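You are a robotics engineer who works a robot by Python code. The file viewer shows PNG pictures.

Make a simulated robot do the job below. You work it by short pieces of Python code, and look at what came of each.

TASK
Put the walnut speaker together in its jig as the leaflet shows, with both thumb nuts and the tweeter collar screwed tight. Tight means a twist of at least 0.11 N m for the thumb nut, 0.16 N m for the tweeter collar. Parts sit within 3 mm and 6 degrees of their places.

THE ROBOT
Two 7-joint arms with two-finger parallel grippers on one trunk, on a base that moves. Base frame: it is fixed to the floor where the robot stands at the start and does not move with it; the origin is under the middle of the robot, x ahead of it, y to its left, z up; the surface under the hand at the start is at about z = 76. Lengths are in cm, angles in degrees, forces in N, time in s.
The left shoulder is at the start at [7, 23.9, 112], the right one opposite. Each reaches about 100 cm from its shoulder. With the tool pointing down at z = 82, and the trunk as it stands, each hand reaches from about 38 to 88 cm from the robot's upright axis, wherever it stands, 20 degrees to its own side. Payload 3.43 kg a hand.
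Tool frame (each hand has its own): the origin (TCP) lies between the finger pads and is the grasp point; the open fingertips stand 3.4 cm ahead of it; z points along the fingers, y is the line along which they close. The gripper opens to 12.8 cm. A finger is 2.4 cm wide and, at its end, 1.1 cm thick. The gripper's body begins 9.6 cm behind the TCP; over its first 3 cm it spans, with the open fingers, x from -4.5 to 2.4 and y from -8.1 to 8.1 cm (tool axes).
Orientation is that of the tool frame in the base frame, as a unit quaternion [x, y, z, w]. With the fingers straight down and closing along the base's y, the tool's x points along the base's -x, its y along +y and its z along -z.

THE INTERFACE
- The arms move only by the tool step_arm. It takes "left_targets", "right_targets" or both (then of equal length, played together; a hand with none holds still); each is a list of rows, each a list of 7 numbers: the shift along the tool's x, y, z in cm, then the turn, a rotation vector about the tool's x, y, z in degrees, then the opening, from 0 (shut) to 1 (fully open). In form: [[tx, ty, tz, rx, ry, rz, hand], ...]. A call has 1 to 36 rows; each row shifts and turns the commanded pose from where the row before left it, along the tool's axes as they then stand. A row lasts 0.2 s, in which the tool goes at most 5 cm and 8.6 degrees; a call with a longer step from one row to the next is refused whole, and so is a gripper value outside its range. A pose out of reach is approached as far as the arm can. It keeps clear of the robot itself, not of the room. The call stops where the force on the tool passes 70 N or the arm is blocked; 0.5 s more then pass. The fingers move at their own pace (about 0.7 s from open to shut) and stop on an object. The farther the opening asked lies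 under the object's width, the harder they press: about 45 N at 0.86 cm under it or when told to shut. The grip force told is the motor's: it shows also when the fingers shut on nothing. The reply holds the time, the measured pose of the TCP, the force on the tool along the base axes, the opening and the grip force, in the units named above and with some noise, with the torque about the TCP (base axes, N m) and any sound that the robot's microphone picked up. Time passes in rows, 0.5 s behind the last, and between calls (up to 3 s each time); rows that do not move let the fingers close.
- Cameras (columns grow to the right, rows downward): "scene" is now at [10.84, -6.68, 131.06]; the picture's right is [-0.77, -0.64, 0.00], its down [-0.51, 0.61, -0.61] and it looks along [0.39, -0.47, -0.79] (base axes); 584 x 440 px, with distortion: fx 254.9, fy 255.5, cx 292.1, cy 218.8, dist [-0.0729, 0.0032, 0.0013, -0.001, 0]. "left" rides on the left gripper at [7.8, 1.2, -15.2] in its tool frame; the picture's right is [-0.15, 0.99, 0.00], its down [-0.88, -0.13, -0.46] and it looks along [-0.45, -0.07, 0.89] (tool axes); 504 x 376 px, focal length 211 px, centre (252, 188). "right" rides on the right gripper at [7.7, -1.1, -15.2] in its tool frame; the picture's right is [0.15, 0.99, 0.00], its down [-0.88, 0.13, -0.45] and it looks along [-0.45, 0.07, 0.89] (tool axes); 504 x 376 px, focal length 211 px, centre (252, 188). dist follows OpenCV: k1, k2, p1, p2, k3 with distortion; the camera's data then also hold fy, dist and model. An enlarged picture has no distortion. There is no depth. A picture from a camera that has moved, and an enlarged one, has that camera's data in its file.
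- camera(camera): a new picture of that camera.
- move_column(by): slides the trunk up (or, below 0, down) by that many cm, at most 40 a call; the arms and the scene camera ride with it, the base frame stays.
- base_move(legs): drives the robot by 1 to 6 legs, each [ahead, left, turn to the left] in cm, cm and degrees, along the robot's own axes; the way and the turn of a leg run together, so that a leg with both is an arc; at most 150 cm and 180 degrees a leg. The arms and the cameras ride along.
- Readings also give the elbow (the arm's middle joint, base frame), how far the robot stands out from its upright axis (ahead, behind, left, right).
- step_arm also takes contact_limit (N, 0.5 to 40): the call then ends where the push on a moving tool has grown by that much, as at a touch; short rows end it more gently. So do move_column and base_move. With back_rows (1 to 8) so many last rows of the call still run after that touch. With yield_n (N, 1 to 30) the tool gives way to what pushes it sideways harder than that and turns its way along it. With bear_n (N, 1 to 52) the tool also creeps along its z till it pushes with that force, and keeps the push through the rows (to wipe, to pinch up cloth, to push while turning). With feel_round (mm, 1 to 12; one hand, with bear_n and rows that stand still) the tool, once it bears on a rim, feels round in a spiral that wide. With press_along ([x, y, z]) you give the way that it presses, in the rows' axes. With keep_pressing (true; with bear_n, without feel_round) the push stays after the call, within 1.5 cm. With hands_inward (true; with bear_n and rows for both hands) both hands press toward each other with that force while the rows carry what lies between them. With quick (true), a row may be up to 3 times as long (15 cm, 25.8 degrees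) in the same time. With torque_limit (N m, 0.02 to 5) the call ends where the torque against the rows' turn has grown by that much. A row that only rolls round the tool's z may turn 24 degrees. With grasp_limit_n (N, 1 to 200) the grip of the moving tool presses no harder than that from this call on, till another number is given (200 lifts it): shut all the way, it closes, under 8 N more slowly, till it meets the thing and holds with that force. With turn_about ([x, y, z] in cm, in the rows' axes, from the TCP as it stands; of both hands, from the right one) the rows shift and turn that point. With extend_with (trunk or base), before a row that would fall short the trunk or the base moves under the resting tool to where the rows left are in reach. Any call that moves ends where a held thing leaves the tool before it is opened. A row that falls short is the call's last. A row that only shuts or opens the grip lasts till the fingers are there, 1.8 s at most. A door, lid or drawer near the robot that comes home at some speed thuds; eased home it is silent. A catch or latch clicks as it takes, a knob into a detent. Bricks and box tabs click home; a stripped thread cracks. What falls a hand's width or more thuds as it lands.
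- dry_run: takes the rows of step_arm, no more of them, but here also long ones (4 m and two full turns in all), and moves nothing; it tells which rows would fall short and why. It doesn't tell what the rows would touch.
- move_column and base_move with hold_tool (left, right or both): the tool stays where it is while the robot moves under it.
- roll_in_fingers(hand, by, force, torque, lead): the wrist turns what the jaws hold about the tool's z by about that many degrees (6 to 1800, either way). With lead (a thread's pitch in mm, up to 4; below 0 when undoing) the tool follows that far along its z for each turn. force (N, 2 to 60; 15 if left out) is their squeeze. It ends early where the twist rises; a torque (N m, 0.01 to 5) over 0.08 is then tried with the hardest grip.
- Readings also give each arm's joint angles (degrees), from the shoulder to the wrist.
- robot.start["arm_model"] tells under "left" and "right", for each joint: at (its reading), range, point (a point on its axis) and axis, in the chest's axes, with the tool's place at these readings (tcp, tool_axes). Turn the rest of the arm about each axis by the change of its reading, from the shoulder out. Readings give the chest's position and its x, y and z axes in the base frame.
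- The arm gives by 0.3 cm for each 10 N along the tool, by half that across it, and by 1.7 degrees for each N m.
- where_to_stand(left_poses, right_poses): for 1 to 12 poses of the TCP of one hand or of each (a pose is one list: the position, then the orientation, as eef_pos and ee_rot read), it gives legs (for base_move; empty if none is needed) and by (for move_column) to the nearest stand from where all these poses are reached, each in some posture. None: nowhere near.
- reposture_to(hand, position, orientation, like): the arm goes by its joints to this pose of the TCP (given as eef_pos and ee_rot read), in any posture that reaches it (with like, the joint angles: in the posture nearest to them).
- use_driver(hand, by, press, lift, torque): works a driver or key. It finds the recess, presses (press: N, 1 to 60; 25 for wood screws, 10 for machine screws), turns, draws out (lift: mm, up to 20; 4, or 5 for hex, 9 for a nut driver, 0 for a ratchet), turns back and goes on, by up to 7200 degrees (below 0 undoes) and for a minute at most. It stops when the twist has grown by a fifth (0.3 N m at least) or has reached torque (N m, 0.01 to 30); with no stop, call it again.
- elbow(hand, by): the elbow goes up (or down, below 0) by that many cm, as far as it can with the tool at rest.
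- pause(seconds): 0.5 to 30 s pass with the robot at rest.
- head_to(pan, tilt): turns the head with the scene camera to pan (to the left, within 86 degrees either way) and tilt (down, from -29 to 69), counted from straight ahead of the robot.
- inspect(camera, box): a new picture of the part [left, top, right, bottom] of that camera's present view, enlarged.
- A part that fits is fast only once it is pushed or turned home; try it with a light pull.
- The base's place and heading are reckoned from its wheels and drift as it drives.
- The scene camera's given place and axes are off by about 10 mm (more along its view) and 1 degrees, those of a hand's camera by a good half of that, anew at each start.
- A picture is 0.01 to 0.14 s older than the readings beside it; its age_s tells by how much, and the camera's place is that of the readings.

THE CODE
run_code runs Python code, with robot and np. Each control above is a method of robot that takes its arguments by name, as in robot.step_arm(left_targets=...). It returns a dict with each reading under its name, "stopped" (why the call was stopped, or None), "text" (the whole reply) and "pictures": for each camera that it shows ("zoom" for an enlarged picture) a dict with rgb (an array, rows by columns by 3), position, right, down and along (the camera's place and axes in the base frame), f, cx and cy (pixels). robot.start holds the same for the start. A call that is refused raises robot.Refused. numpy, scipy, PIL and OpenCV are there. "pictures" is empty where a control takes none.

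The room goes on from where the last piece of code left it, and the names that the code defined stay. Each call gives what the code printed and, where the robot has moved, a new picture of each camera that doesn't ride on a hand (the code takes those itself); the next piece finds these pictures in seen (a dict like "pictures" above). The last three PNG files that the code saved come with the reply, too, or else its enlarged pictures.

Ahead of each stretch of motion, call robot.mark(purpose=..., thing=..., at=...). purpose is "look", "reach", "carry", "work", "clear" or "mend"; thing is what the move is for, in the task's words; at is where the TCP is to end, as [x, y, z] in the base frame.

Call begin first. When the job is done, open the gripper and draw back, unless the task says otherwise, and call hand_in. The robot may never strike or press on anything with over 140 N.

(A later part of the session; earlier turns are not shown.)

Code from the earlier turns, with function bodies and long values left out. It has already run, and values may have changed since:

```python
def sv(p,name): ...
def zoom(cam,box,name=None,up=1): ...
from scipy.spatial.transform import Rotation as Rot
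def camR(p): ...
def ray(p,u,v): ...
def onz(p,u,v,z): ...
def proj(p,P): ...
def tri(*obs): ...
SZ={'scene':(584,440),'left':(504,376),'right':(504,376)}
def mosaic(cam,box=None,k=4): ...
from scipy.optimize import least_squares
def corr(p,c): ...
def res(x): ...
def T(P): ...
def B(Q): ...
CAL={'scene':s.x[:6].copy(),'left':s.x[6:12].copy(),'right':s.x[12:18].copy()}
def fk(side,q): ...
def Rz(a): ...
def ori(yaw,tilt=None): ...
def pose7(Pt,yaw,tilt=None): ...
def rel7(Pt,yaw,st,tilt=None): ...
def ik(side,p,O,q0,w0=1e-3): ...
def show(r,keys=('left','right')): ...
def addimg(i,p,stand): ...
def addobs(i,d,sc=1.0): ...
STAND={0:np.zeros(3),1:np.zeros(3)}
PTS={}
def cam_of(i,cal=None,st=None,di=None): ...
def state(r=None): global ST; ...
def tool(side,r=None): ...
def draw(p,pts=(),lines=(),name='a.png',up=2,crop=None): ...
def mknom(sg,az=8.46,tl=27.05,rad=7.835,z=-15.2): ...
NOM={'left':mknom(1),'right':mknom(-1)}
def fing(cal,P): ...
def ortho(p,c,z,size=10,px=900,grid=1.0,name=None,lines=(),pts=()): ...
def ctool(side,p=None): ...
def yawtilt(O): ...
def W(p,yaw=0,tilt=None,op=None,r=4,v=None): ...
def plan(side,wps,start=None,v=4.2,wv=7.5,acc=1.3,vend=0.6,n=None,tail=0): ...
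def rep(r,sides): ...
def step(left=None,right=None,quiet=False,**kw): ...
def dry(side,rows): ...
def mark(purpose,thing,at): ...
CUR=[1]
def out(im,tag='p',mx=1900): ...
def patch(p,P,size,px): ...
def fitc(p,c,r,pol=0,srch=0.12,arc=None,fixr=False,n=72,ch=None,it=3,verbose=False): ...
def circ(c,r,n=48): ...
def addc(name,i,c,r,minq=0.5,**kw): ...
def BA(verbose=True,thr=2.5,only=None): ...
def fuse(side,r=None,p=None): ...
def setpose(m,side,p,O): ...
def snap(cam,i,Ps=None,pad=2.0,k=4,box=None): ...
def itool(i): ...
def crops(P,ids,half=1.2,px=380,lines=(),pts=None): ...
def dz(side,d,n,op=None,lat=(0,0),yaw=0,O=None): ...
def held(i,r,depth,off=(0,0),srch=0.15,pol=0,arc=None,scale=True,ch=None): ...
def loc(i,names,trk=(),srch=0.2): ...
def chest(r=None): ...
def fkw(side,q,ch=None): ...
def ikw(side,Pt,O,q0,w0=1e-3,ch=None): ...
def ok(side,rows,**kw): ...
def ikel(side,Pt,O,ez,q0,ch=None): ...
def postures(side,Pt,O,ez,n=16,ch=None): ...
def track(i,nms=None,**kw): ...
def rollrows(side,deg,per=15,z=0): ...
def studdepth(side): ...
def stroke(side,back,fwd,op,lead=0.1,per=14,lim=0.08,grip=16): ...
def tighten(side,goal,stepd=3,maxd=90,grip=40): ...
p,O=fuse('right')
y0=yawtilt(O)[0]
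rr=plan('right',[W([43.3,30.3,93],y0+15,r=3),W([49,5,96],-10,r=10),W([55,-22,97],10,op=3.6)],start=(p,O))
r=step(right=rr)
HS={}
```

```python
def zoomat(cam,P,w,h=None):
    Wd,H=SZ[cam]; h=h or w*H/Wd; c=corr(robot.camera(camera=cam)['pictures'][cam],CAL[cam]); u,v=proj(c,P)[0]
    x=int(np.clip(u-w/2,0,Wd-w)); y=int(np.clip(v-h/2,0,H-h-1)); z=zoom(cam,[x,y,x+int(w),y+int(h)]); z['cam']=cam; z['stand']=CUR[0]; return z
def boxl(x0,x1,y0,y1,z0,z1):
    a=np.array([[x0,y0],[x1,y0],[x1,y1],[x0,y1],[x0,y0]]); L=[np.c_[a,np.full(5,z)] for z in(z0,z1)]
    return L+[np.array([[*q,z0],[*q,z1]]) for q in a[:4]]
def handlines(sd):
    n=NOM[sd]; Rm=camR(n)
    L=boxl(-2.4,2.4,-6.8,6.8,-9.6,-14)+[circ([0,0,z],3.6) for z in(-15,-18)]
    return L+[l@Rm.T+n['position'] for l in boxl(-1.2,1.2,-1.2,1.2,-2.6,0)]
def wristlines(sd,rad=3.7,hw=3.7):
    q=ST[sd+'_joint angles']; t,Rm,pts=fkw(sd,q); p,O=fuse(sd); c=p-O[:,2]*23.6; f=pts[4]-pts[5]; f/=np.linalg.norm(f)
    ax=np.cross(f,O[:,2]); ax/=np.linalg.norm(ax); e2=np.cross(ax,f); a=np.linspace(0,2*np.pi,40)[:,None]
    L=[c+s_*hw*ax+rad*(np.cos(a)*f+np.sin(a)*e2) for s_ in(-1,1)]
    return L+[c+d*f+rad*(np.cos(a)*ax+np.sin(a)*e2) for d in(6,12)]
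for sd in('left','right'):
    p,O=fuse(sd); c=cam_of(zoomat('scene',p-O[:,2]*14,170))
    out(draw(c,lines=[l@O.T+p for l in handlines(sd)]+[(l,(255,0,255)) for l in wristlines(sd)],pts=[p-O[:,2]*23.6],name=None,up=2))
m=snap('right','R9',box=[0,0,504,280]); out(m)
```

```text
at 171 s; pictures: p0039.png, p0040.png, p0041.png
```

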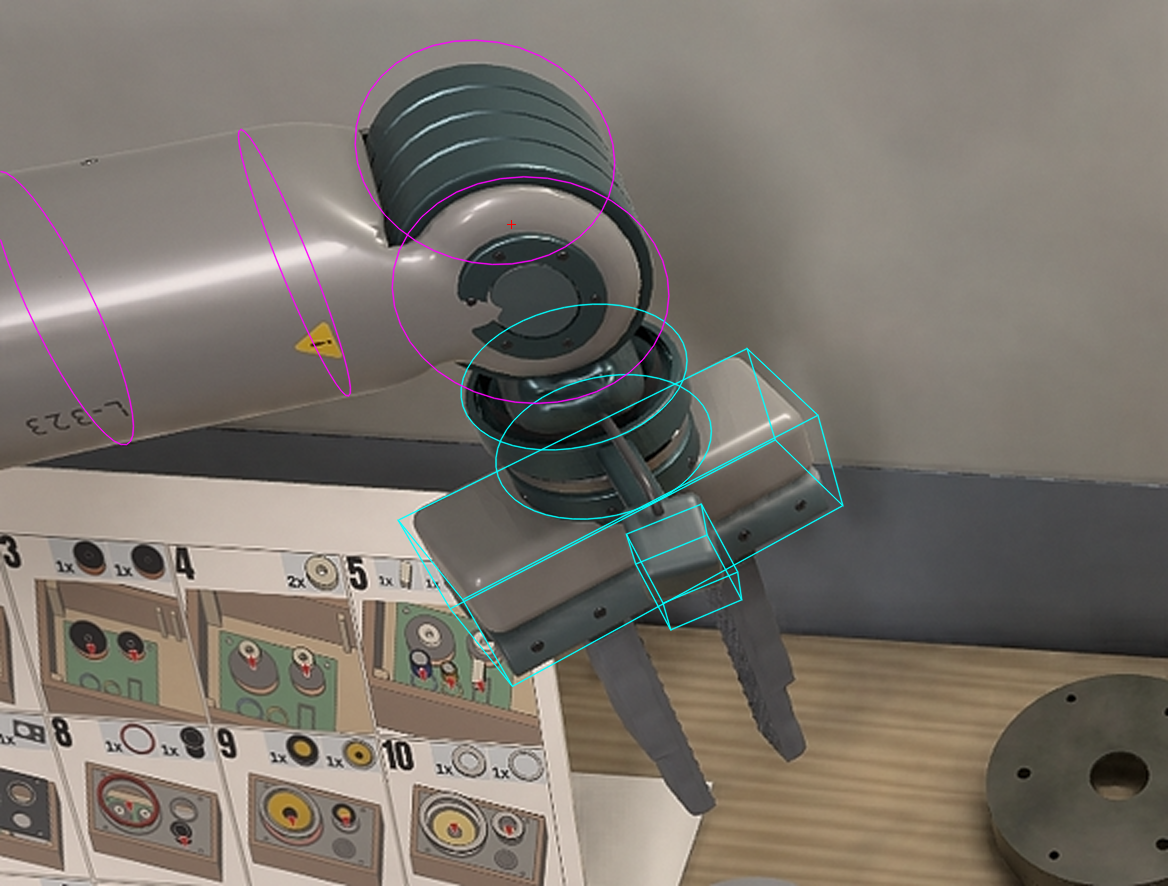

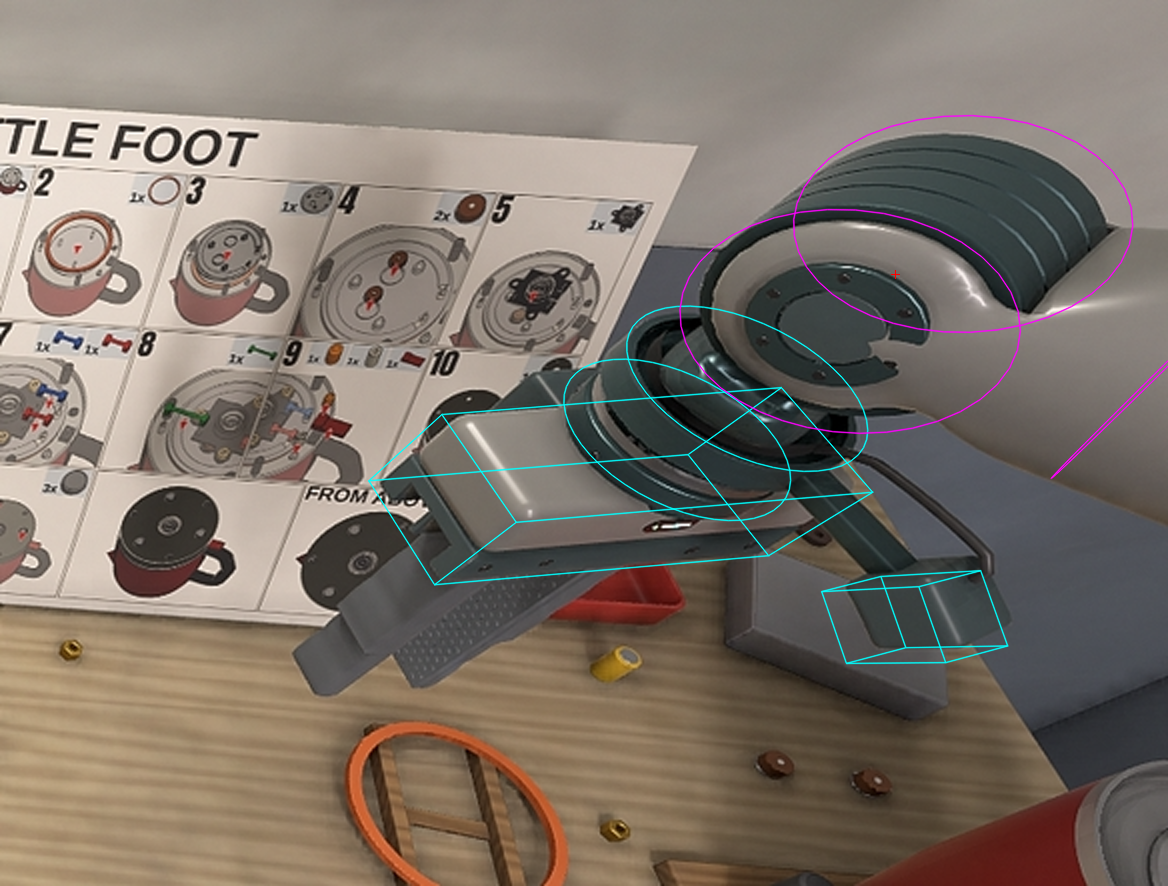

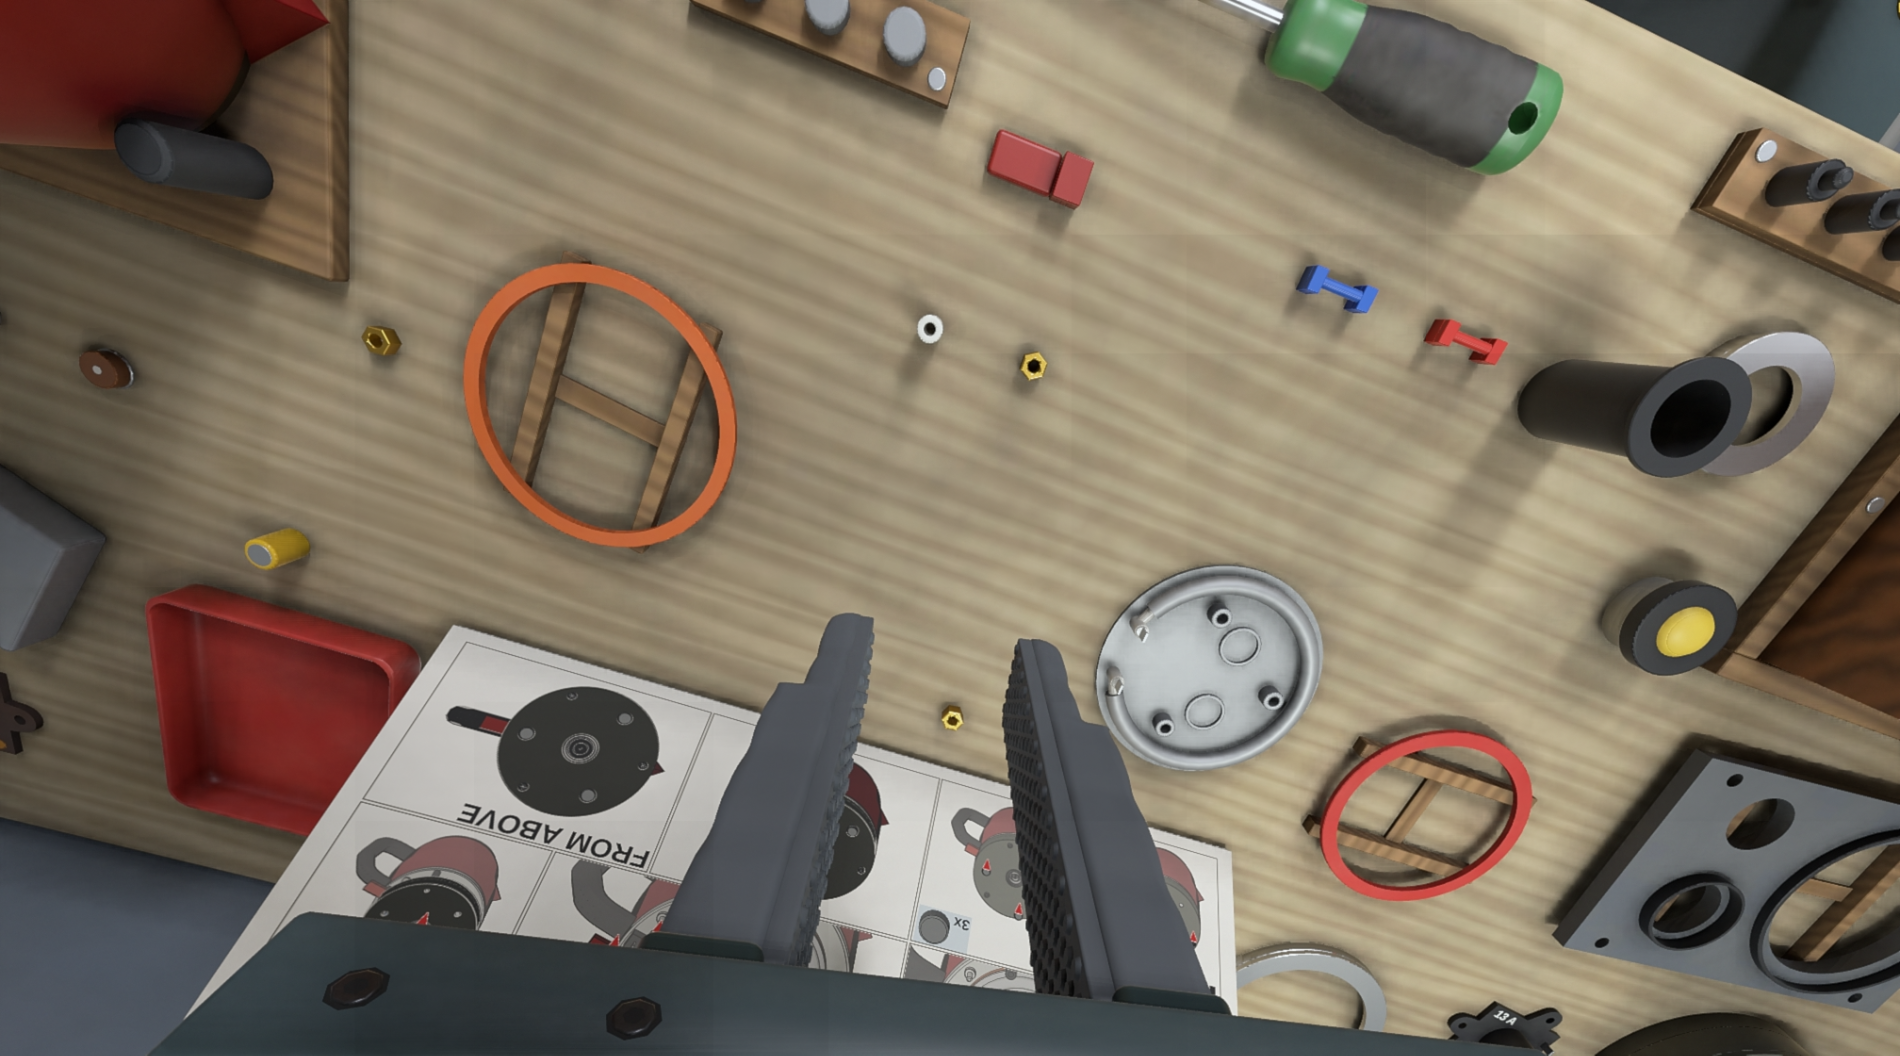

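```python
print(track('R9',['ps2','fs1','jsR','kb1','kb2','wh','bhFR','bhBR','bhBL','br1','kleafB'])); addc('tubeT','R9',T(PTS['tubeT']),2.0,srch=0.2)
BA(verbose=False)
k=2016/1900
obs=[('L14',0,745*k),('L14',545*k,995*k),('S1',693*1.012,155*1.012),('S1',1672*1.012,203*1.012),('L1',700,850),('L1',2010,676),('L0',0,866),('L0',300,1045),('L13',0,921*k),('L13',225*k,1052*k)]
def fw(x):
    o=[]
    for i,u,v in obs:
        c,d=ray(cam_of(i),u,v); c,d=T(c),T(d); t=(x[0]+x[2]*c[1]-c[0])/(d[0]-x[2]*d[1]); o.append((c+d*t)[2]-x[1])
    return o
sw=least_squares(fw,[88,90,0]); print('wall',sw.x,np.round(sw.fun,2))
print('table back',[T(onz(cam_of('L14'),u*k,v*k,75.85)).round(1) for u,v in[(0,445),(700,833),(915,952)]])
for n in('leafT','leafR','leafB','nut1','blue','yel'): print(n,T(PTS[n]).round(2))
def grid(*r): return np.stack(np.meshgrid(*r),-1).reshape(-1,3)
def handpts(sd):
    n=NOM[sd]; L=np.linspace
    P=[grid(L(-2.4,2.4,3),L(-6.8,6.8,8),L(-9.6,-14,3)),grid([-4.5],L(-2.5,2.5,3),L(-9.6,-14,3)),grid([-1.2,1.2],[-3.4,3.4],L(3.4,-9.6,5))]
    P+=[circ([0,0,z],3.7,16) for z in(-15,-17,-19)]+[grid([-1.4,1.4],[-1.4,1.4],[-3.2,0])@camR(n).T+n['position'],np.array([[x,n['position'][1]*x/7.75,z] for x,z in[(9.5,-19.5),(7,-20),(5,-20)]])]
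    return np.concatenate(P)
LT=T(PTS['leafT']); LB=T(PTS['leafR']); WALL=sw.x[0]+sw.x[2]*70
def dleaf(P):
    e1=(LT-LB); e1[1]=0; Ln=np.linalg.norm(e1); e1/=Ln; d=P-LB; a=np.clip(d@e1,0,Ln); b=np.clip(d[:,1],0,42)
    return np.linalg.norm(d-a[:,None]*e1-b[:,None]*np.array([0,1,0]),axis=1)-0.15
HP={sd:handpts(sd) for sd in('left','right')}
def clear(sd,q,ch=None):
    t,O,pts=fkw(sd,q,ch); H=T(HP[sd]@O.T+t); pts=T(pts); f=pts[4]-pts[5]; f/=np.linalg.norm(f)
    F=pts[5]+np.linspace(0,28,29)[:,None]*f
    return dict(hand_leaf=dleaf(H).min(),arm_leaf=dleaf(F).min()-3.9,hand_wall=WALL-H[:,0].max(),arm_wall=WALL-pts[5][0]-4.6)
c0,A0=chest(); ql=np.array(ST['left_joint angles'])
for fwd,dzc in[(0,-10),(7,0),(7,-5),(10,0)]:
    ch=(c0+B([fwd,0,dzc]),A0)
    for nm_,P,yaw,tl in[('nut',[80.4,72.8,79.5],60,None),('nut',[80.4,72.8,79.5],45,None),('blue',[84.3,68.0,80.5],0,[0,-8,0]),('blue',[84.3,68.0,80.5],0,[0,-10,0])]:
        o=[]
        for ez in(120,126,135):
            q,e,mg=ikel('left',P,ori(yaw,tl),ez,ql,ch); o.append((round(e,1),T(fkw('left',q,ch)[2][3]).round(0).tolist(),np.round(list(clear('left',q,ch).values()),1).tolist()))
        print(fwd,dzc,nm_,yaw,tl,o)
```

```text
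[('ps2', 0.96, -0.02, 0.03), ('fs1', 0.92, 0.01, 0.09), ('kb2', 0.89, 0.05, 0.12), ('wh', 0.97, 0.05, 0.08), ('bhFR', 1.0, 0.04, 0.06), ('bhBR', 0.99, -0.07, 0.05), ('bhBL', 0.98, 0.0, 0.0), ('br1', 0.98, -0.02, 0.06), ('kleafB', 0.97, 0.07, 0.06)]
tubeT R9 [41.794  1.242 83.055] 2.0 0.76
wall [8.78897945e+01 8.98749281e+01 1.60040537e-02] [-0.08 -0.16 -0.27  0.61 -0.18  0.19 -0.02 -0.   -0.06 -0.02]
table back [array([87.9, 14.4, 75.8]), array([88.5, 51.2, 75.8]), array([88.7, 67. , 75.8])]
leafT [ 72.35  60.65 102.32]
leafR [57.18 60.75 76.33]
leafB [76.37 60.66 76.16]
nut1 [80.38 72.66 76.98]
blue [84.23 67.87 78.69]
yel [ 65.1  -50.4   78.35]
0 -10 nut 60 None [(np.float64(0.0), [51.0, 70.0, 120.0], [2.9, 1.0, 1.5, 4.0]), (np.float64(0.0), [52.0, 69.0, 121.0], [2.9, 1.4, 1.5, 4.0]), (np.float64(0.1), [52.0, 69.0, 121.0], [2.9, 1.4, 1.6, 4.1])]
0 -10 nut 45 None [(np.float64(0.0), [51.0, 70.0, 120.0], [1.5, 1.0, 2.1, 4.0]), (np.float64(0.0), [52.0, 69.0, 121.0], [1.5, 1.4, 2.1, 4.0]), (np.float64(0.1), [52.0, 69.0, 121.0], [1.4, 1.4, 2.2, 4.1])]
0 -10 blue 0 [0, -8, 0] [(np.float64(0.0), [51.0, 70.0, 120.0], [1.6, 1.8, 1.6, 3.4]), (np.float64(0.0), [52.0, 69.0, 122.0], [1.6, 2.2, 1.6, 3.4]), (np.float64(0.1), [52.0, 69.0, 122.0], [1.5, 2.2, 1.7, 3.5])]
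0 -10 blue 0 [0, -10, 0] [(np.float64(0.0), [51.0, 71.0, 120.0], [1.3, 1.3, 1.9, 4.2]), (np.float64(0.0), [52.0, 69.0, 123.0], [1.3, 2.0, 2.0, 4.2]), (np.float64(0.1), [52.0, 69.0, 123.0], [1.2, 2.0, 2.0, 4.3])]
7 0 nut 60 None [(np.float64(0.0), [51.0, 76.0, 120.0], [2.9, 0.7, 1.5, 4.0]), (np.float64(0.0), [56.0, 73.0, 126.0], [2.9, 2.3, 1.5, 4.0]), (np.float64(0.0), [57.0, 71.0, 128.0], [2.9, 2.7, 1.5, 4.0])]
7 0 nut 45 None [(np.float64(0.0), [51.0, 76.0, 120.0], [1.5, 0.7, 2.1, 4.0]), (np.float64(0.0), [56.0, 73.0, 126.0], [1.5, 2.3, 2.1, 4.0]), (np.float64(0.0), [57.0, 71.0, 128.0], [1.5, 2.7, 2.1, 4.0])]
7 0 blue 0 [0, -8, 0] [(np.float64(0.0), [52.0, 75.0, 120.0], [1.6, 1.6, 1.6, 3.4]), (np.float64(0.0), [56.0, 73.0, 126.0], [1.6, 3.1, 1.6, 3.4]), (np.float64(0.0), [58.0, 70.0, 129.0], [1.6, 3.7, 1.6, 3.4])]
7 0 blue 0 [0, -10, 0] [(np.float64(0.0), [51.0, 75.0, 120.0], [1.3, 1.1, 1.9, 4.2]), (np.float64(0.0), [55.0, 73.0, 126.0], [1.3, 2.5, 1.9, 4.2]), (np.float64(0.0), [58.0, 70.0, 129.0], [1.3, 3.1, 2.0, 4.2])]
7 -5 nut 60 None [(np.float64(0.0), [52.0, 78.0, 120.0], [2.9, 0.8, 1.5, 4.0]), (np.float64(0.0), [56.0, 75.0, 126.0], [2.9, 2.3, 1.5, 4.0]), (np.float64(0.0), [56.0, 73.0, 127.0], [2.9, 2.5, 1.5, 4.0])]
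7 -5 nut 45 None [(np.float64(0.0), [52.0, 78.0, 120.0], [1.5, 0.8, 2.1, 4.0]), (np.float64(0.0), [56.0, 75.0, 126.0], [1.5, 2.3, 2.1, 4.0]), (np.float64(0.0), [56.0, 73.0, 127.0], [1.5, 2.5, 2.1, 4.0])]
7 -5 blue 0 [0, -8, 0] [(np.float64(0.0), [53.0, 77.0, 120.0], [1.6, 1.7, 1.6, 3.4]), (np.float64(0.0), [56.0, 74.0, 126.0], [1.6, 3.2, 1.6, 3.4]), (np.float64(0.0), [58.0, 72.0, 128.0], [1.6, 3.6, 1.6, 3.4])]
7 -5 blue 0 [0, -10, 0] [(np.float64(0.0), [52.0, 77.0, 120.0], [1.3, 1.2, 1.9, 4.2]), (np.float64(0.0), [56.0, 75.0, 126.0], [1.3, 2.5, 1.9, 4.2]), (np.float64(0.0), [57.0, 72.0, 128.0], [1.3, 3.0, 2.0, 4.2])]
10 0 nut 60 None [(np.float64(0.0), [52.0, 78.0, 120.0], [2.9, 0.7, 1.5, 4.0]), (np.float64(0.0), [56.0, 77.0, 126.0], [2.9, 2.2, 1.5, 4.0]), (np.float64(0.0), [59.0, 74.0, 129.0], [2.9, 2.9, 1.5, 4.0])]
10 0 nut 45 None [(np.float64(0.0), [52.0, 78.0, 120.0], [1.5, 0.7, 2.1, 4.0]), (np.float64(0.0), [56.0, 77.0, 126.0], [1.5, 2.2, 2.1, 4.0]), (np.float64(0.0), [59.0, 74.0, 129.0], [1.5, 2.9, 2.1, 4.0])]
10 0 blue 0 [0, -8, 0] [(np.float64(0.0), [53.0, 77.0, 120.0], [1.6, 1.6, 1.6, 3.4]), (np.float64(0.0), [57.0, 76.0, 126.0], [1.6, 3.2, 1.6, 3.4]), (np.float64(0.0), [60.0, 72.0, 130.0], [1.6, 4.0, 1.6, 3.4])]
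10 0 blue 0 [0, -10, 0] [(np.float64(0.0), [52.0, 78.0, 120.0], [1.3, 1.2, 1.9, 4.2]), (np.float64(0.0), [56.0, 76.0, 126.0], [1.3, 2.5, 1.9, 4.2]), (np.float64(0.0), [60.0, 73.0, 130.0], [1.3, 3.3, 1.9, 4.2])]
at 171 s; pictures: none, as the robot has not moved
```

```python
WALL=88.7
for z in(22,28,34): print(z,T(onz(cam_of('L7'),1385*k,345*k,z)).round(1),T(onz(cam_of('L7'),1420*k,5*k,z)).round(1),T(onz(cam_of('L7'),1405*k,430*k,z)).round(1))
print(T(tri((cam_of('L7'),1408*k,428*k),(cam_of('L6'),1403*k,132*k))[0]))
def simulate(sd,rows,q0,ch=None,start=None,f=None):
    c,A=ch or chest(); q=np.array(q0,float); p,O=start or fkw(sd,q,ch)[:2]; o=[]
    for rw in rows:
        p=p+O@np.array(rw[:3]); O=O@Rot.from_rotvec(np.radians(rw[3:6])).as_matrix()
        q,e=ik(sd,A.T@(p-c),A.T@O,q,2e-3); o.append((T(p),q.copy(),e))
    return o
def prn(sd,o,ch=None):
    for p,q,e in o: print(p.round(1),q.round(0).astype(int).tolist(),round(e,2),T(fkw(sd,q,ch)[2][3]).round(0),np.round(list(clear(sd,q,ch).values()),1))
ch=(c0+B([7,0,0]),A0); st=fkw('left',ql,ch)[:2]
rows=plan('left',[W([78.5,50,87],60,r=5),W([80.3,54,83],60)],start=st); o=simulate('left',rows,ql,ch); prn('left',o[-4:],ch)
q,e,mg=ikel('left',[80.3,54,83],ori(60),133,o[-1][1],ch); print(q.round(0),T(fkw('left',q,ch)[2][3]))
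rows=plan('left',[W([80.35,72.66,82.8],60,r=1.5),W([80.35,72.66,79.5],60)],start=fkw('left',q,ch)[:2],v=3); prn('left',simulate('left',rows,q,ch),ch)
```

```text
22 [-0.5 38.2 22. ] [-0.9 12.2 22. ] [-3.3 46.7 22. ]
28 [ 2.4 37.4 28. ] [ 2.1 13.2 28. ] [-0.2 45.3 28. ]
34 [ 5.4 36.6 34. ] [ 5.1 14.3 34. ] [ 3.  43.9 34. ]
[-1.28835834 45.50274059 26.55381026]
[78.3 50.8 87. ] [63, 37, -84, 82, -110, 76, -73] 0.0 [ 54.  72. 120.] [4.7 6.9 3.3 5.8]
[79.4 52.1 84.9] [62, 37, -84, 77, -110, 74, -77] 0.0 [ 54.  72. 119.] [4.8 5.1 2.2 4.7]
[80.  53.3 83.7] [61, 36, -84, 74, -109, 73, -80] 0.0 [ 54.  71. 118.] [5.1 3.9 1.6 4.1]
[80.3 54.  83. ] [61, 36, -84, 72, -109, 72, -81] 0.0 [ 54.  71. 118.] [5.4 3.3 1.3 3.8]
[  90.   24. -147.   72.  -65.   37.  -84.] [ 61.3179065   64.27326261 132.64331016]
[80.3 55.4 83. ] [90, 25, -147, 71, -65, 37, -85] 0.0 [ 61.  65. 133.] [4.7 6.2 1.3 3.8]
[80.3 58.  83. ] [89, 28, -146, 71, -64, 38, -89] 0.0 [ 60.  67. 132.] [3.6 5.2 1.3 3.8]
[80.3 60.9 82.9] [89, 30, -146, 69, -64, 38, -92] 0.0 [ 59.  69. 132.] [3.3 4.9 1.3 3.8]
[80.3 63.9 82.9] [88, 33, -145, 67, -63, 39, -97] 0.0 [ 58.  70. 132.] [2.9 4.8 1.3 3.8]
[80.3 66.8 82.9] [87, 35, -143, 65, -62, 41, -101] 0.0 [ 58.  72. 131.] [1.7 4.8 1.3 3.8]
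[80.3 69.8 82.8] [86, 37, -142, 62, -60, 42, -106] 0.0 [ 57.  73. 130.] [1.2 4.7 1.3 3.8]
[80.3 72.4 82.4] [84, 38, -140, 59, -59, 43, -110] 0.0 [ 56.  74. 129.] [1.4 4.3 1.3 3.8]
[80.4 72.7 80.5] [81, 38, -139, 55, -58, 43, -112] 0.0 [ 56.  73. 128.] [2.4 3.1 1.3 3.8]
[80.4 72.7 79.5] [79, 37, -138, 53, -57, 43, -113] 0.0 [ 56.  73. 127.] [2.9 2.4 1.3 3.8]
at 171 s; pictures: none, as the robot has not moved
```

```python
mark('reach','second thumb nut',[80.35,72.66,79.5])
r=robot.base_move(legs=[[8,0,0]]); rep(r,['left','right']); print(r['robot x, y, heading'])
CUR[0]=2; STAND[2]=np.zeros(3)
rows=plan('left',[W([77.5,51,88],60,r=5),W([79.8,54,84],60,op=3.1)],start=fuse('left')); ok('left',rows)
r=step(left=rows)
r=robot.elbow(hand='left',by=14); rep(r,['left'])
m=snap('left','L15',box=[0,0,504,280]); out(m)
ms=snap('scene','S3',box=[120,150,440,350],k=4); out(ms)
```

```text
t 172.9 stopped: None  chest z 135.51
  left [70.92 50.53 99.33] yaw 45.00 tilt [-0.03 -0.43] eef [70.7  50.62 99.45] F [ 0.1 -0.3 -0.2] M [ 0.01 -0.01 -0.01] op 3.41 g 0.1 q [70, 49, -83, 110, -105, 87, -74] elb [ 51.  79. 126.]
  right [ 62.44 -21.95  96.99] yaw 9.53 tilt [-0.18 -0.07] eef [ 62.43 -22.22  97.05] F [-0.5  0.2  0.2] M [ 0.01 -0.02 -0.03] op 3.58 g 0.1 q [64, 74, -82, 111, 77, -77, 28] elb [ 34. -39. 129.]
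[28.77, 0.76, -59.7]
t 175.9 stopped: None ["left joints allow a turn about the tool's z of: [90.0, -280.0]"] chest z 135.46
  left [79.92 53.9  83.96] yaw 59.73 tilt [0.07 0.18] eef [79.76 54.11 84.05] F [0.8 0.3 0.2] M [-0.01 -0.    0.01] op 3.18 g 0.0 q [61, 39, -84, 77, -110, 73, -79] elb [ 53.  73. 118.]
t 178.1 stopped: None  chest z 135.41
  left [79.81 54.08 83.71] yaw 59.78 tilt [0.13 0.15] eef [79.74 54.06 84.05] F [-0.1 -0.9  0.1] M [-0.03  0.01  0.04] op 3.18 g 0.0 q [89, 30, -138, 77, -77, 42, -77] elb [ 60.  68. 132.]
at 178 s; pictures: scene, p0042.png, p0043.png
```

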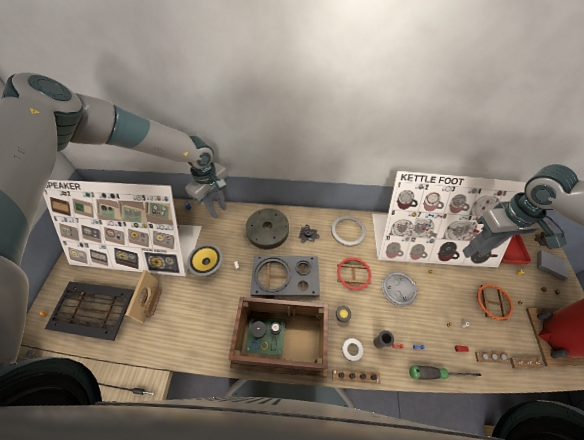

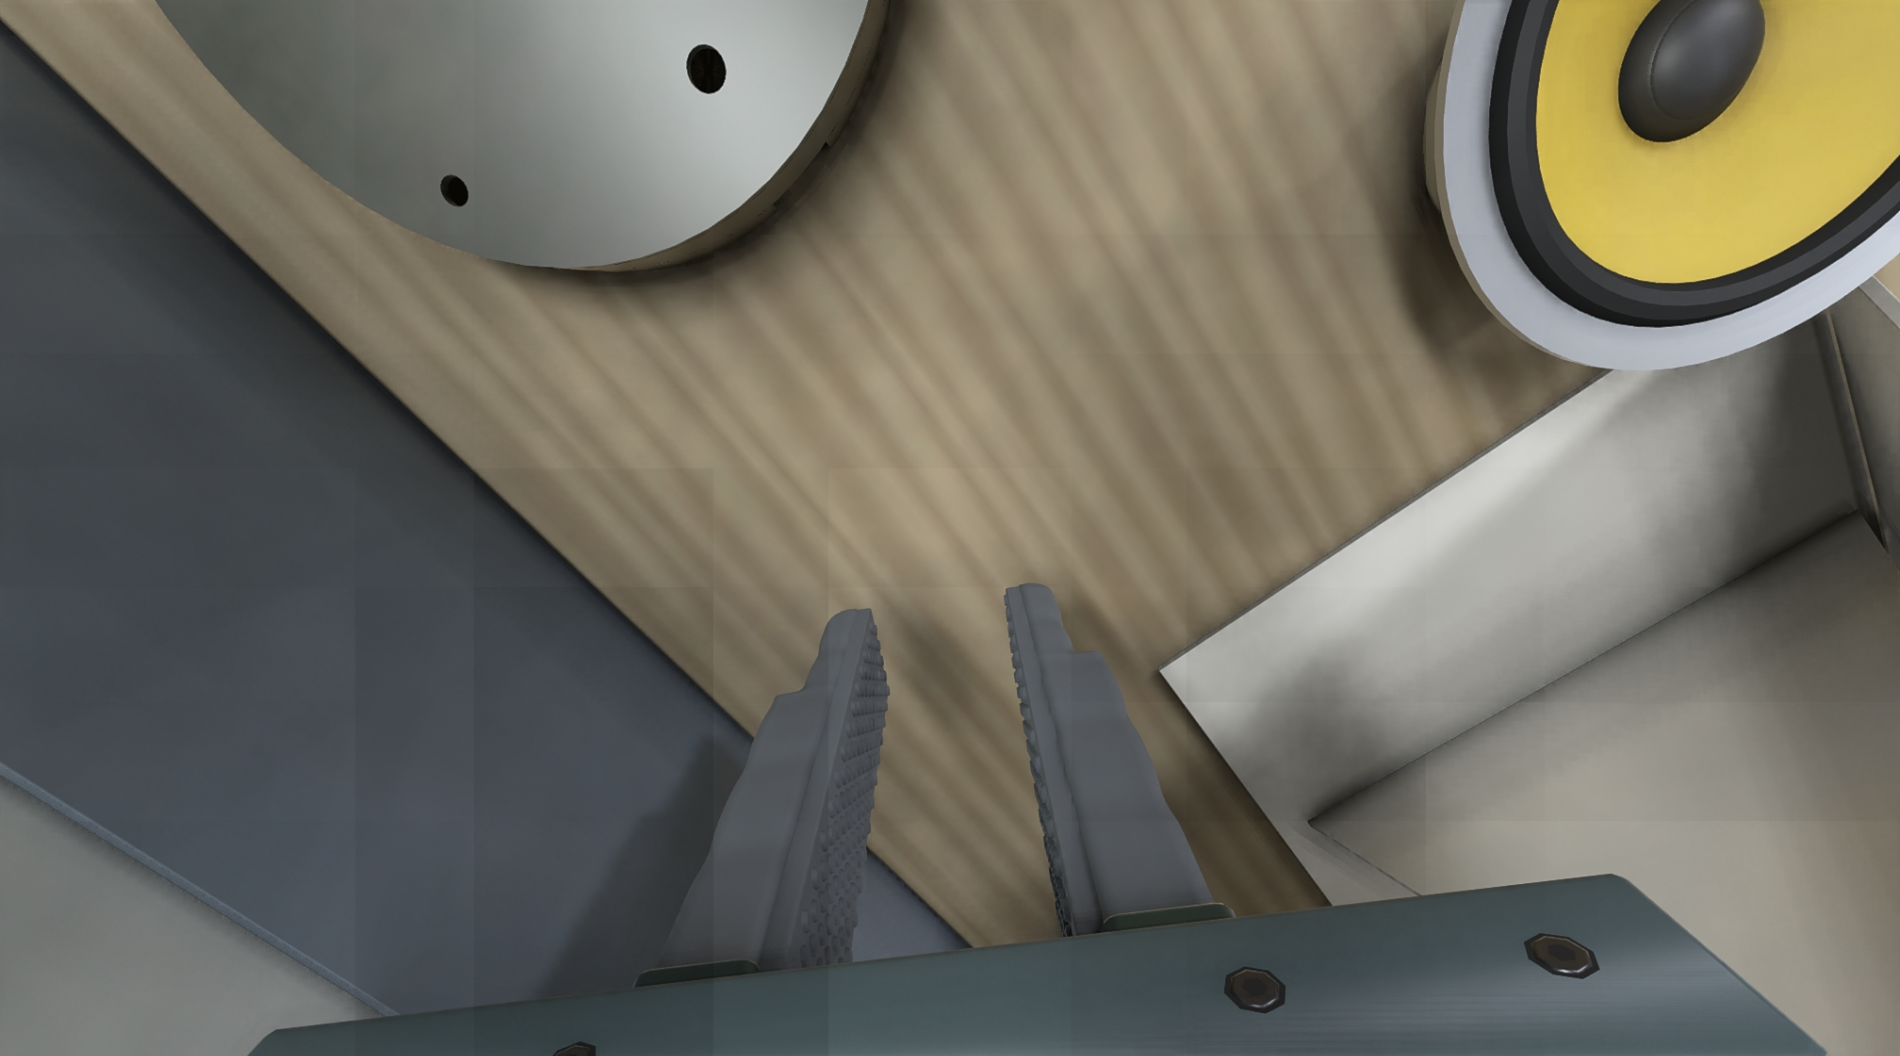

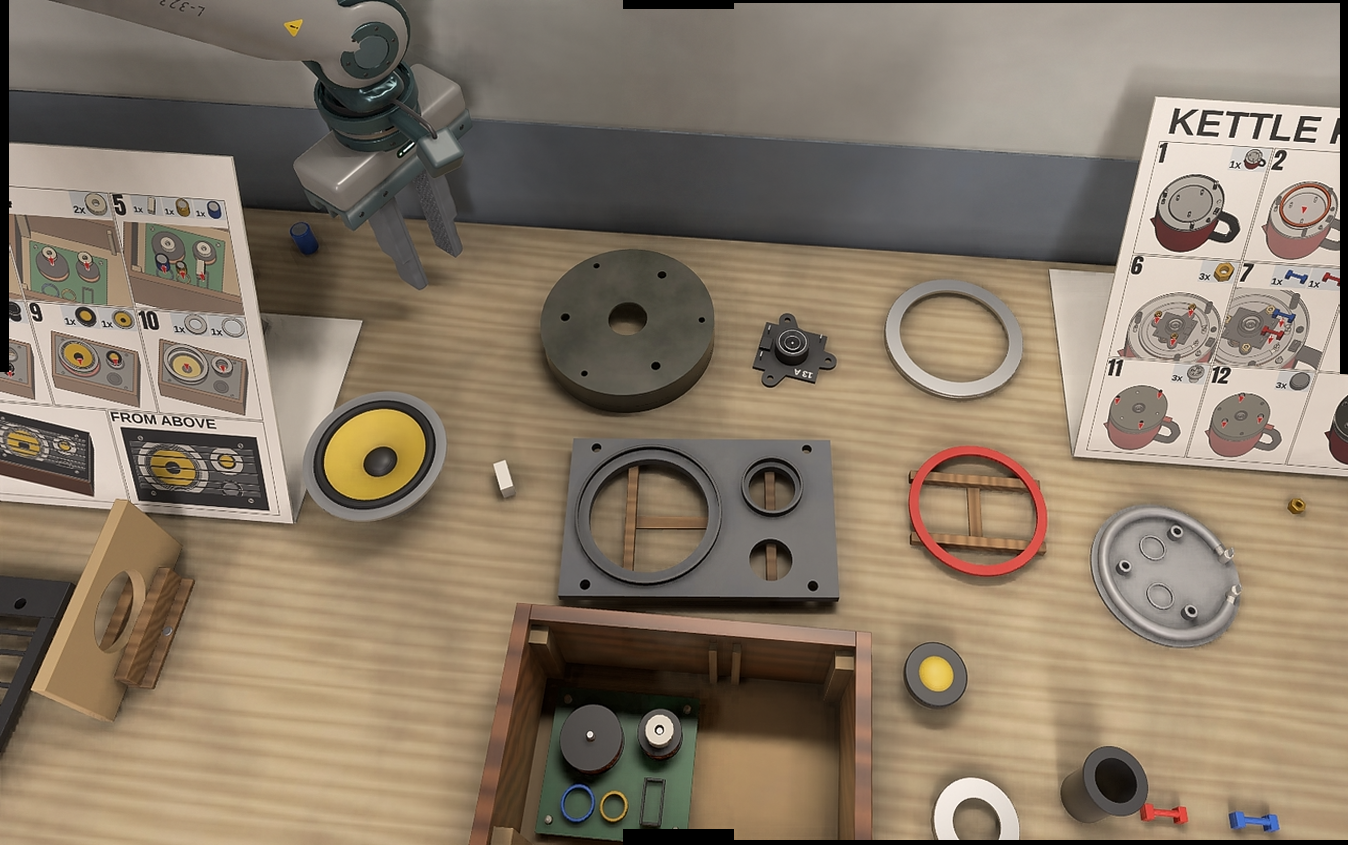

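```python
print(track('S3',['bhBL','bhBR','bhFR','bhFL','k1','k2','k3','k4','k5','k6','conn','kb1','kb2','leafB','bs','gh','kleafB','cBR'],srch=0.6))
print(track('L15',['k5','k6','leafB'],srch=0.6))
addobs('S3',dict(leafT=(233,157),leafR=(293,523),blue=(299,229)))
BA(only=['S3','L15'])
def toW(p,O):
    s_=STAND[CUR[0]]; M=Rz(s_[2]); return M@p+[s_[0],s_[1],0],M@O
def wtool(sd): return toW(*fuse(sd))
def chest(r=None):
    r=r or ST; return toW(np.array(r['chest position'],float),np.array(r['chest axes'],float).T)
print(T(itool('L15')[0]),T(wtool('left')[0]),T(fkw('left',ST['left_joint angles'])[0]))
print('table back',[T(onz(cam_of('L15'),u*k,v*k,75.85)).round(2) for u,v in[(0,17),(500,505),(970,945)]])
for n in('leafT','leafR','leafB','nut1','blue'): print(n,T(PTS[n]).round(2))
LT=T(PTS['leafT']); n1=T(PTS['nut1'])
rows=plan('left',[W([80.3,60,82.8],62,r=3),W([n1[0],n1[1]-1.0,82.5],62)],start=itool('L15'),v=2.5); ok('left',rows); prn('left',simulate('left',rows,ST['left_joint angles'],start=itool('L15')))
```

```text
[('bhBL', 0.95, -0.02, 0.07), ('bhBR', 0.95, 0.07, -0.04), ('bhFR', 1.0, -0.04, 0.1), ('bhFL', 0.99, -0.05, 0.08), ('k1', 1.0, -0.02, 0.08), ('k2', 0.99, -0.0, 0.05), ('k3', 1.0, 0.0, 0.06), ('k4', 0.99, -0.01, 0.08), ('k5', 0.99, -0.0, 0.06), ('k6', 0.99, -0.06, 0.05), ('conn', 0.96, 0.04, 0.1), ('kb1', 0.99, -0.1, 0.2), ('kb2', 0.98, -0.07, 0.08), ('leafB', 0.99, -0.02, 0.1), ('bs', 0.92, -0.02, 0.09), ('kleafB', 0.93, -0.01, 0.09)]
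[('k6', 0.99, -0.01, 0.13), ('leafB', 0.96, -0.12, 0.14)]
scene [ 0.154 -0.145  1.462 -0.257  0.546 -0.196] sd [0.09 0.1  0.08 0.08 0.07 0.07]
left [ 0.074  0.098  0.094 -0.367  0.164  0.361] sd [0.03 0.03 0.05 0.06 0.06 0.06]
right [ 0.304 -0.359 -0.584  0.348 -0.098 -0.098] sd [0.03 0.03 0.05 0.06 0.06 0.06]
stands {0: array([-0.41, -0.11, -0.23]), 2: array([ 0.08, -0.07, -0.04])} rms 0.55
S3 19 [ 0.    0.01  0.01 -0.01 -0.   -0.04] []
L15 2 [ 0.    0.02 -0.04 -0.01 -0.01  0.03] []
[79.91717257 54.05001872 83.92265928] [79.91467571 54.0494625  83.88087047] [79.89224044 54.21700563 84.17919848]
table back [array([87.98, 30.41, 75.85]), array([88.39, 44.16, 75.85]), array([88.45, 66.11, 75.85])]
leafT [ 72.32  60.62 102.33]
leafR [57.18 60.76 76.33]
leafB [76.35 60.64 76.17]
nut1 [80.37 72.65 76.98]
blue [84.25 67.9  78.66]
[80.  55.3 83.7] [88, 30, -138, 76, -77, 42, -78] 0.0 [ 61.  68. 132.] [4.3 6.3 1.6 4.1]
[80.1 57.5 83.3] [87, 32, -138, 74, -76, 42, -81] 0.0 [ 60.  69. 131.] [3.6 5.3 1.4 3.9]
[80.2 59.8 82.9] [87, 34, -137, 73, -75, 43, -83] 0.0 [ 59.  70. 131.] [3.3 4.8 1.3 3.8]
[80.3 62.1 82.8] [86, 35, -137, 71, -74, 43, -87] 0.0 [ 59.  72. 130.] [3.4 4.7 1.3 3.8]
[80.3 64.4 82.7] [85, 37, -136, 70, -73, 43, -90] 0.0 [ 58.  73. 130.] [2.9 4.6 1.2 3.8]
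[80.3 66.7 82.6] [85, 39, -135, 68, -72, 44, -94] 0.0 [ 57.  74. 130.] [2.2 4.6 1.2 3.8]
[80.4 69.  82.6] [84, 40, -134, 66, -71, 45, -98] 0.0 [ 56.  74. 129.] [1.6 4.5 1.2 3.7]
[80.4 70.7 82.5] [83, 41, -134, 64, -70, 45, -101] 0.0 [ 56.  75. 129.] [1.6 4.4 1.2 3.7]
[80.4 71.6 82.5] [83, 42, -133, 63, -69, 45, -103] 0.0 [ 56.  75. 129.] [1.6 4.3 1.2 3.7]
at 178 s; pictures: scene
```

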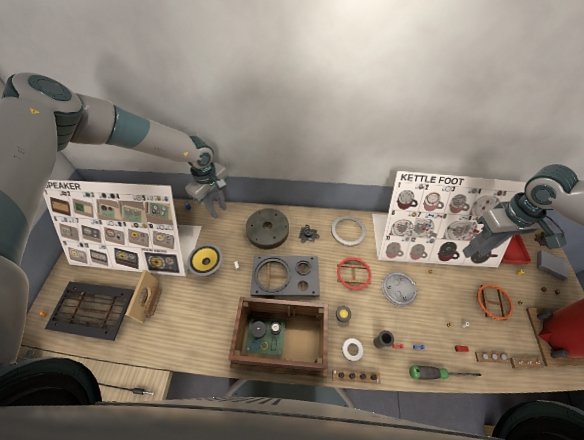

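```python
rows=plan('left',[W([80.1,60,82.9],60,r=3),W([80.15,65,82.8],60)],start=itool('L15'),v=2.5)
r=step(left=rows,contact_limit=4); print(clear('left',ST['left_joint angles']))
m=snap('left','L16',box=[0,0,504,280]); out(m)
```

```text
t 182.9 stopped: None ["left joints allow a turn about the tool's z of: [80.0, -270.0]"] chest z 135.49
  left [79.99 65.2  82.67] yaw 60.27 tilt [-0.31 -0.12] eef [79.85 65.09 82.77] F [ 0.3 -0.7  1.2] M [0.02 0.03 0.  ] op 3.18 g 0.0 q [80, 42, -122, 70, -84, 50, -91] elb [ 55.  75. 127.]
{'hand_leaf': np.float64(1.6259753891714657), 'arm_leaf': np.float64(4.128463904017426), 'hand_wall': np.float64(1.7359652234899983), 'arm_wall': np.float64(4.303584363984152)}
at 183 s; pictures: scene, p0044.png
```

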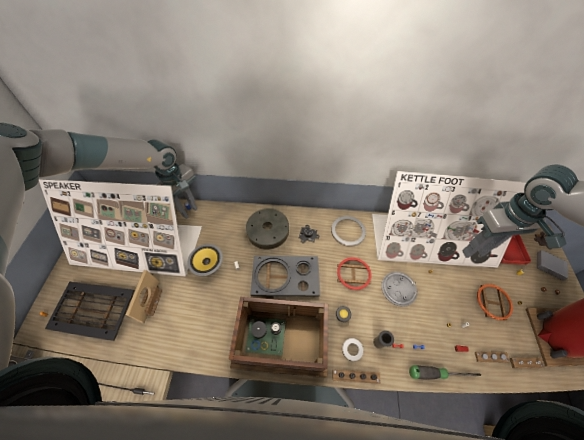

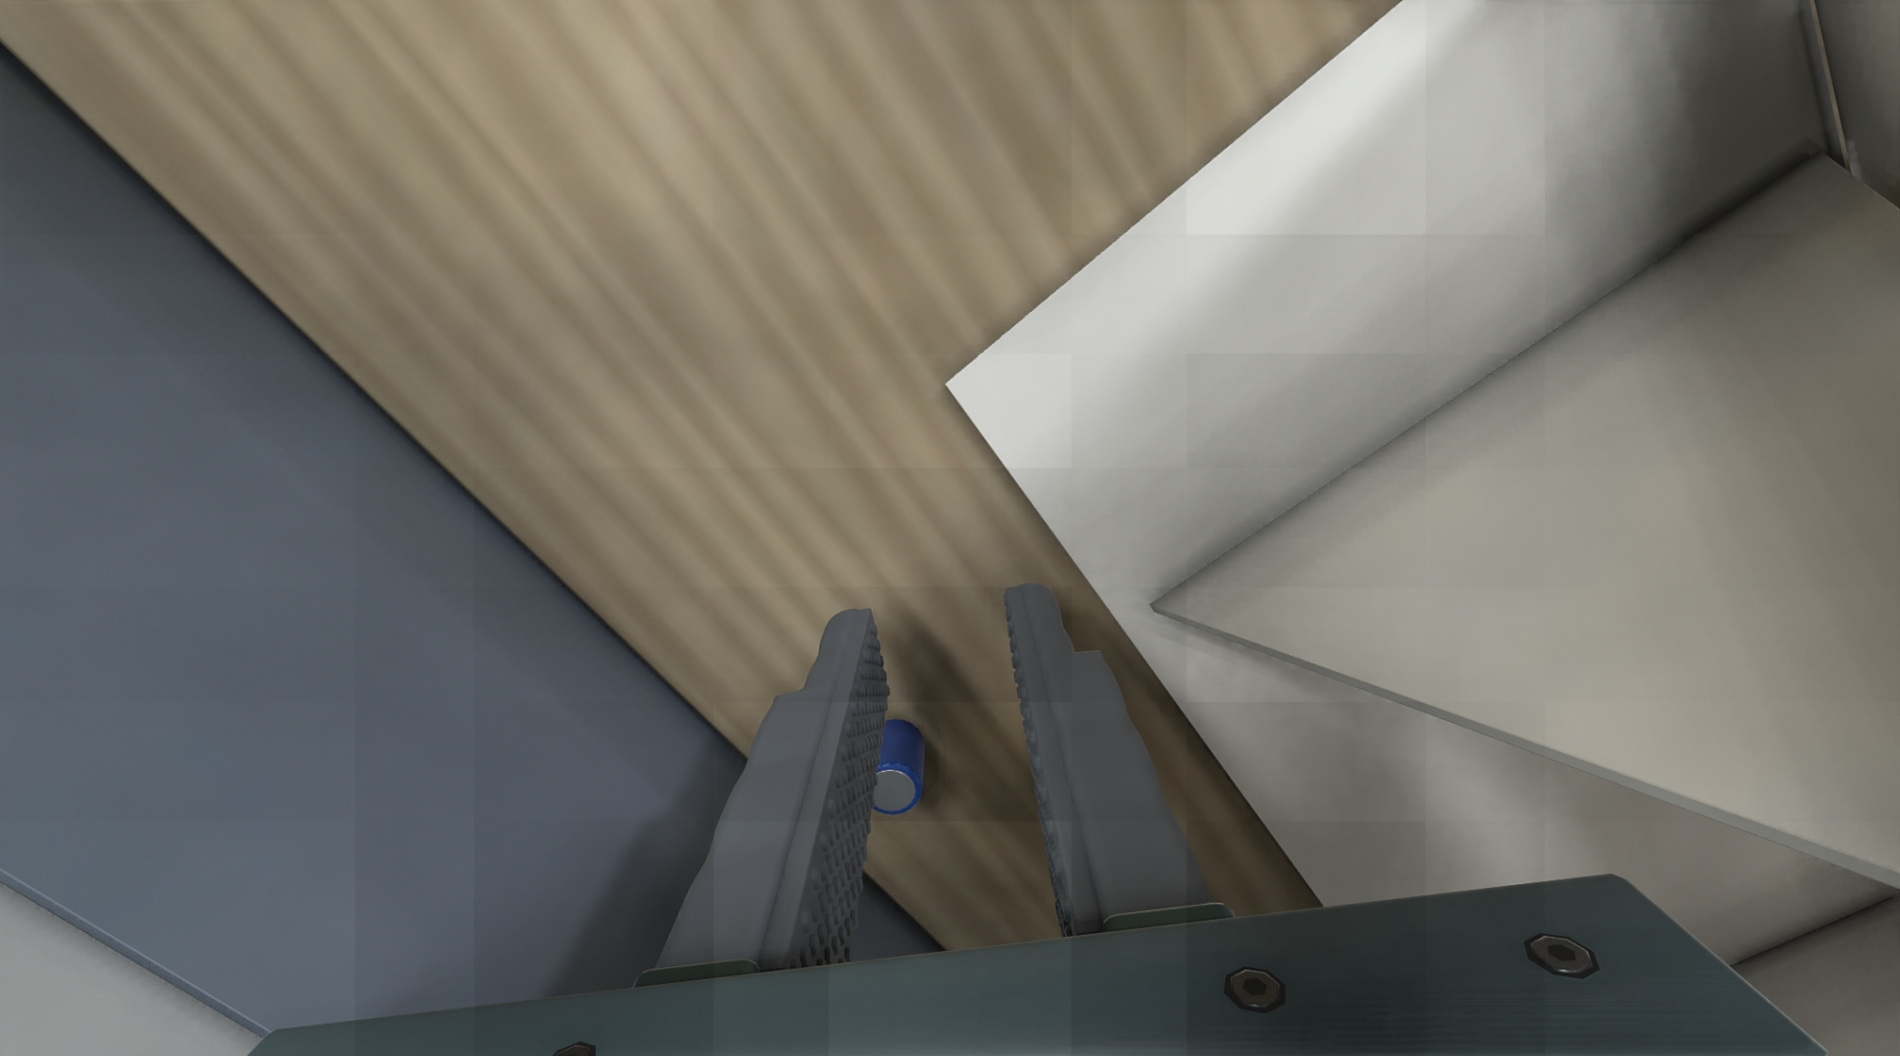

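```python
print(track('L16',['leafB'],srch=0.4)); addc('blue','L16',T(PTS['blue']),0.68,srch=0.2,pol=-1,arc=(-60,160)); BA(verbose=False); print(T(itool('L16')[0]),T(PTS['blue']))
rows=plan('left',[W([80.3,69.5,82.7],61,r=3),W([80.37,72.5,82.0],61)],start=itool('L16'),v=2.5)
r=step(left=rows); print(clear('left',ST['left_joint angles']))
r=robot.elbow(hand='left',by=8); rep(r,['left']); print(clear('left',ST['left_joint angles']))
m=snap('left','L17',box=[100,0,480,240]); out(m)
```

```text
[('leafB', 0.99, 0.07, -0.06)]
blue L16 [84.354 67.986 78.659] 0.691 0.78
[79.99366267 65.08780484 82.70138271] [84.28321858 67.95097733 78.63119104]
t 184.4 stopped: None ["left joints allow a turn about the tool's z of: [70.0, -280.0]"] chest z 135.48
  left [80.41 72.4  82.06] yaw 60.81 tilt [0.19 0.04] eef [80.41 72.54 82.16] F [ 1.2 -0.5 -0.4] M [ 0.01 -0.01  0.02] op 3.18 g 0.1 q [76, 45, -119, 61, -79, 52, -103] elb [ 53.  77. 126.]
{'hand_leaf': np.float64(1.5314662842661713), 'arm_leaf': np.float64(3.679908300228622), 'hand_wall': np.float64(1.3423168550041567), 'arm_wall': np.float64(3.871115469972233)}
t 185.7 stopped: None ['left hand out of reach, approached as far as the arm can: row 1'] chest z 135.67
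  left [80.41 72.37 82.05] yaw 60.86 tilt [0.26 0.02] eef [80.4  72.5  82.15] F [-0.1  0.4 -0.4] M [-0.01 -0.   -0.02] op 3.18 g 0.0 q [85, 39, -143, 61, -58, 41, -109] elb [ 56.  74. 130.]
{'hand_leaf': np.float64(1.4844123563375757), 'arm_leaf': np.float64(4.091407655278866), 'hand_wall': np.float64(1.465013495981097), 'arm_wall': np.float64(4.006034631969067)}
at 186 s; pictures: scene, p0045.png
```

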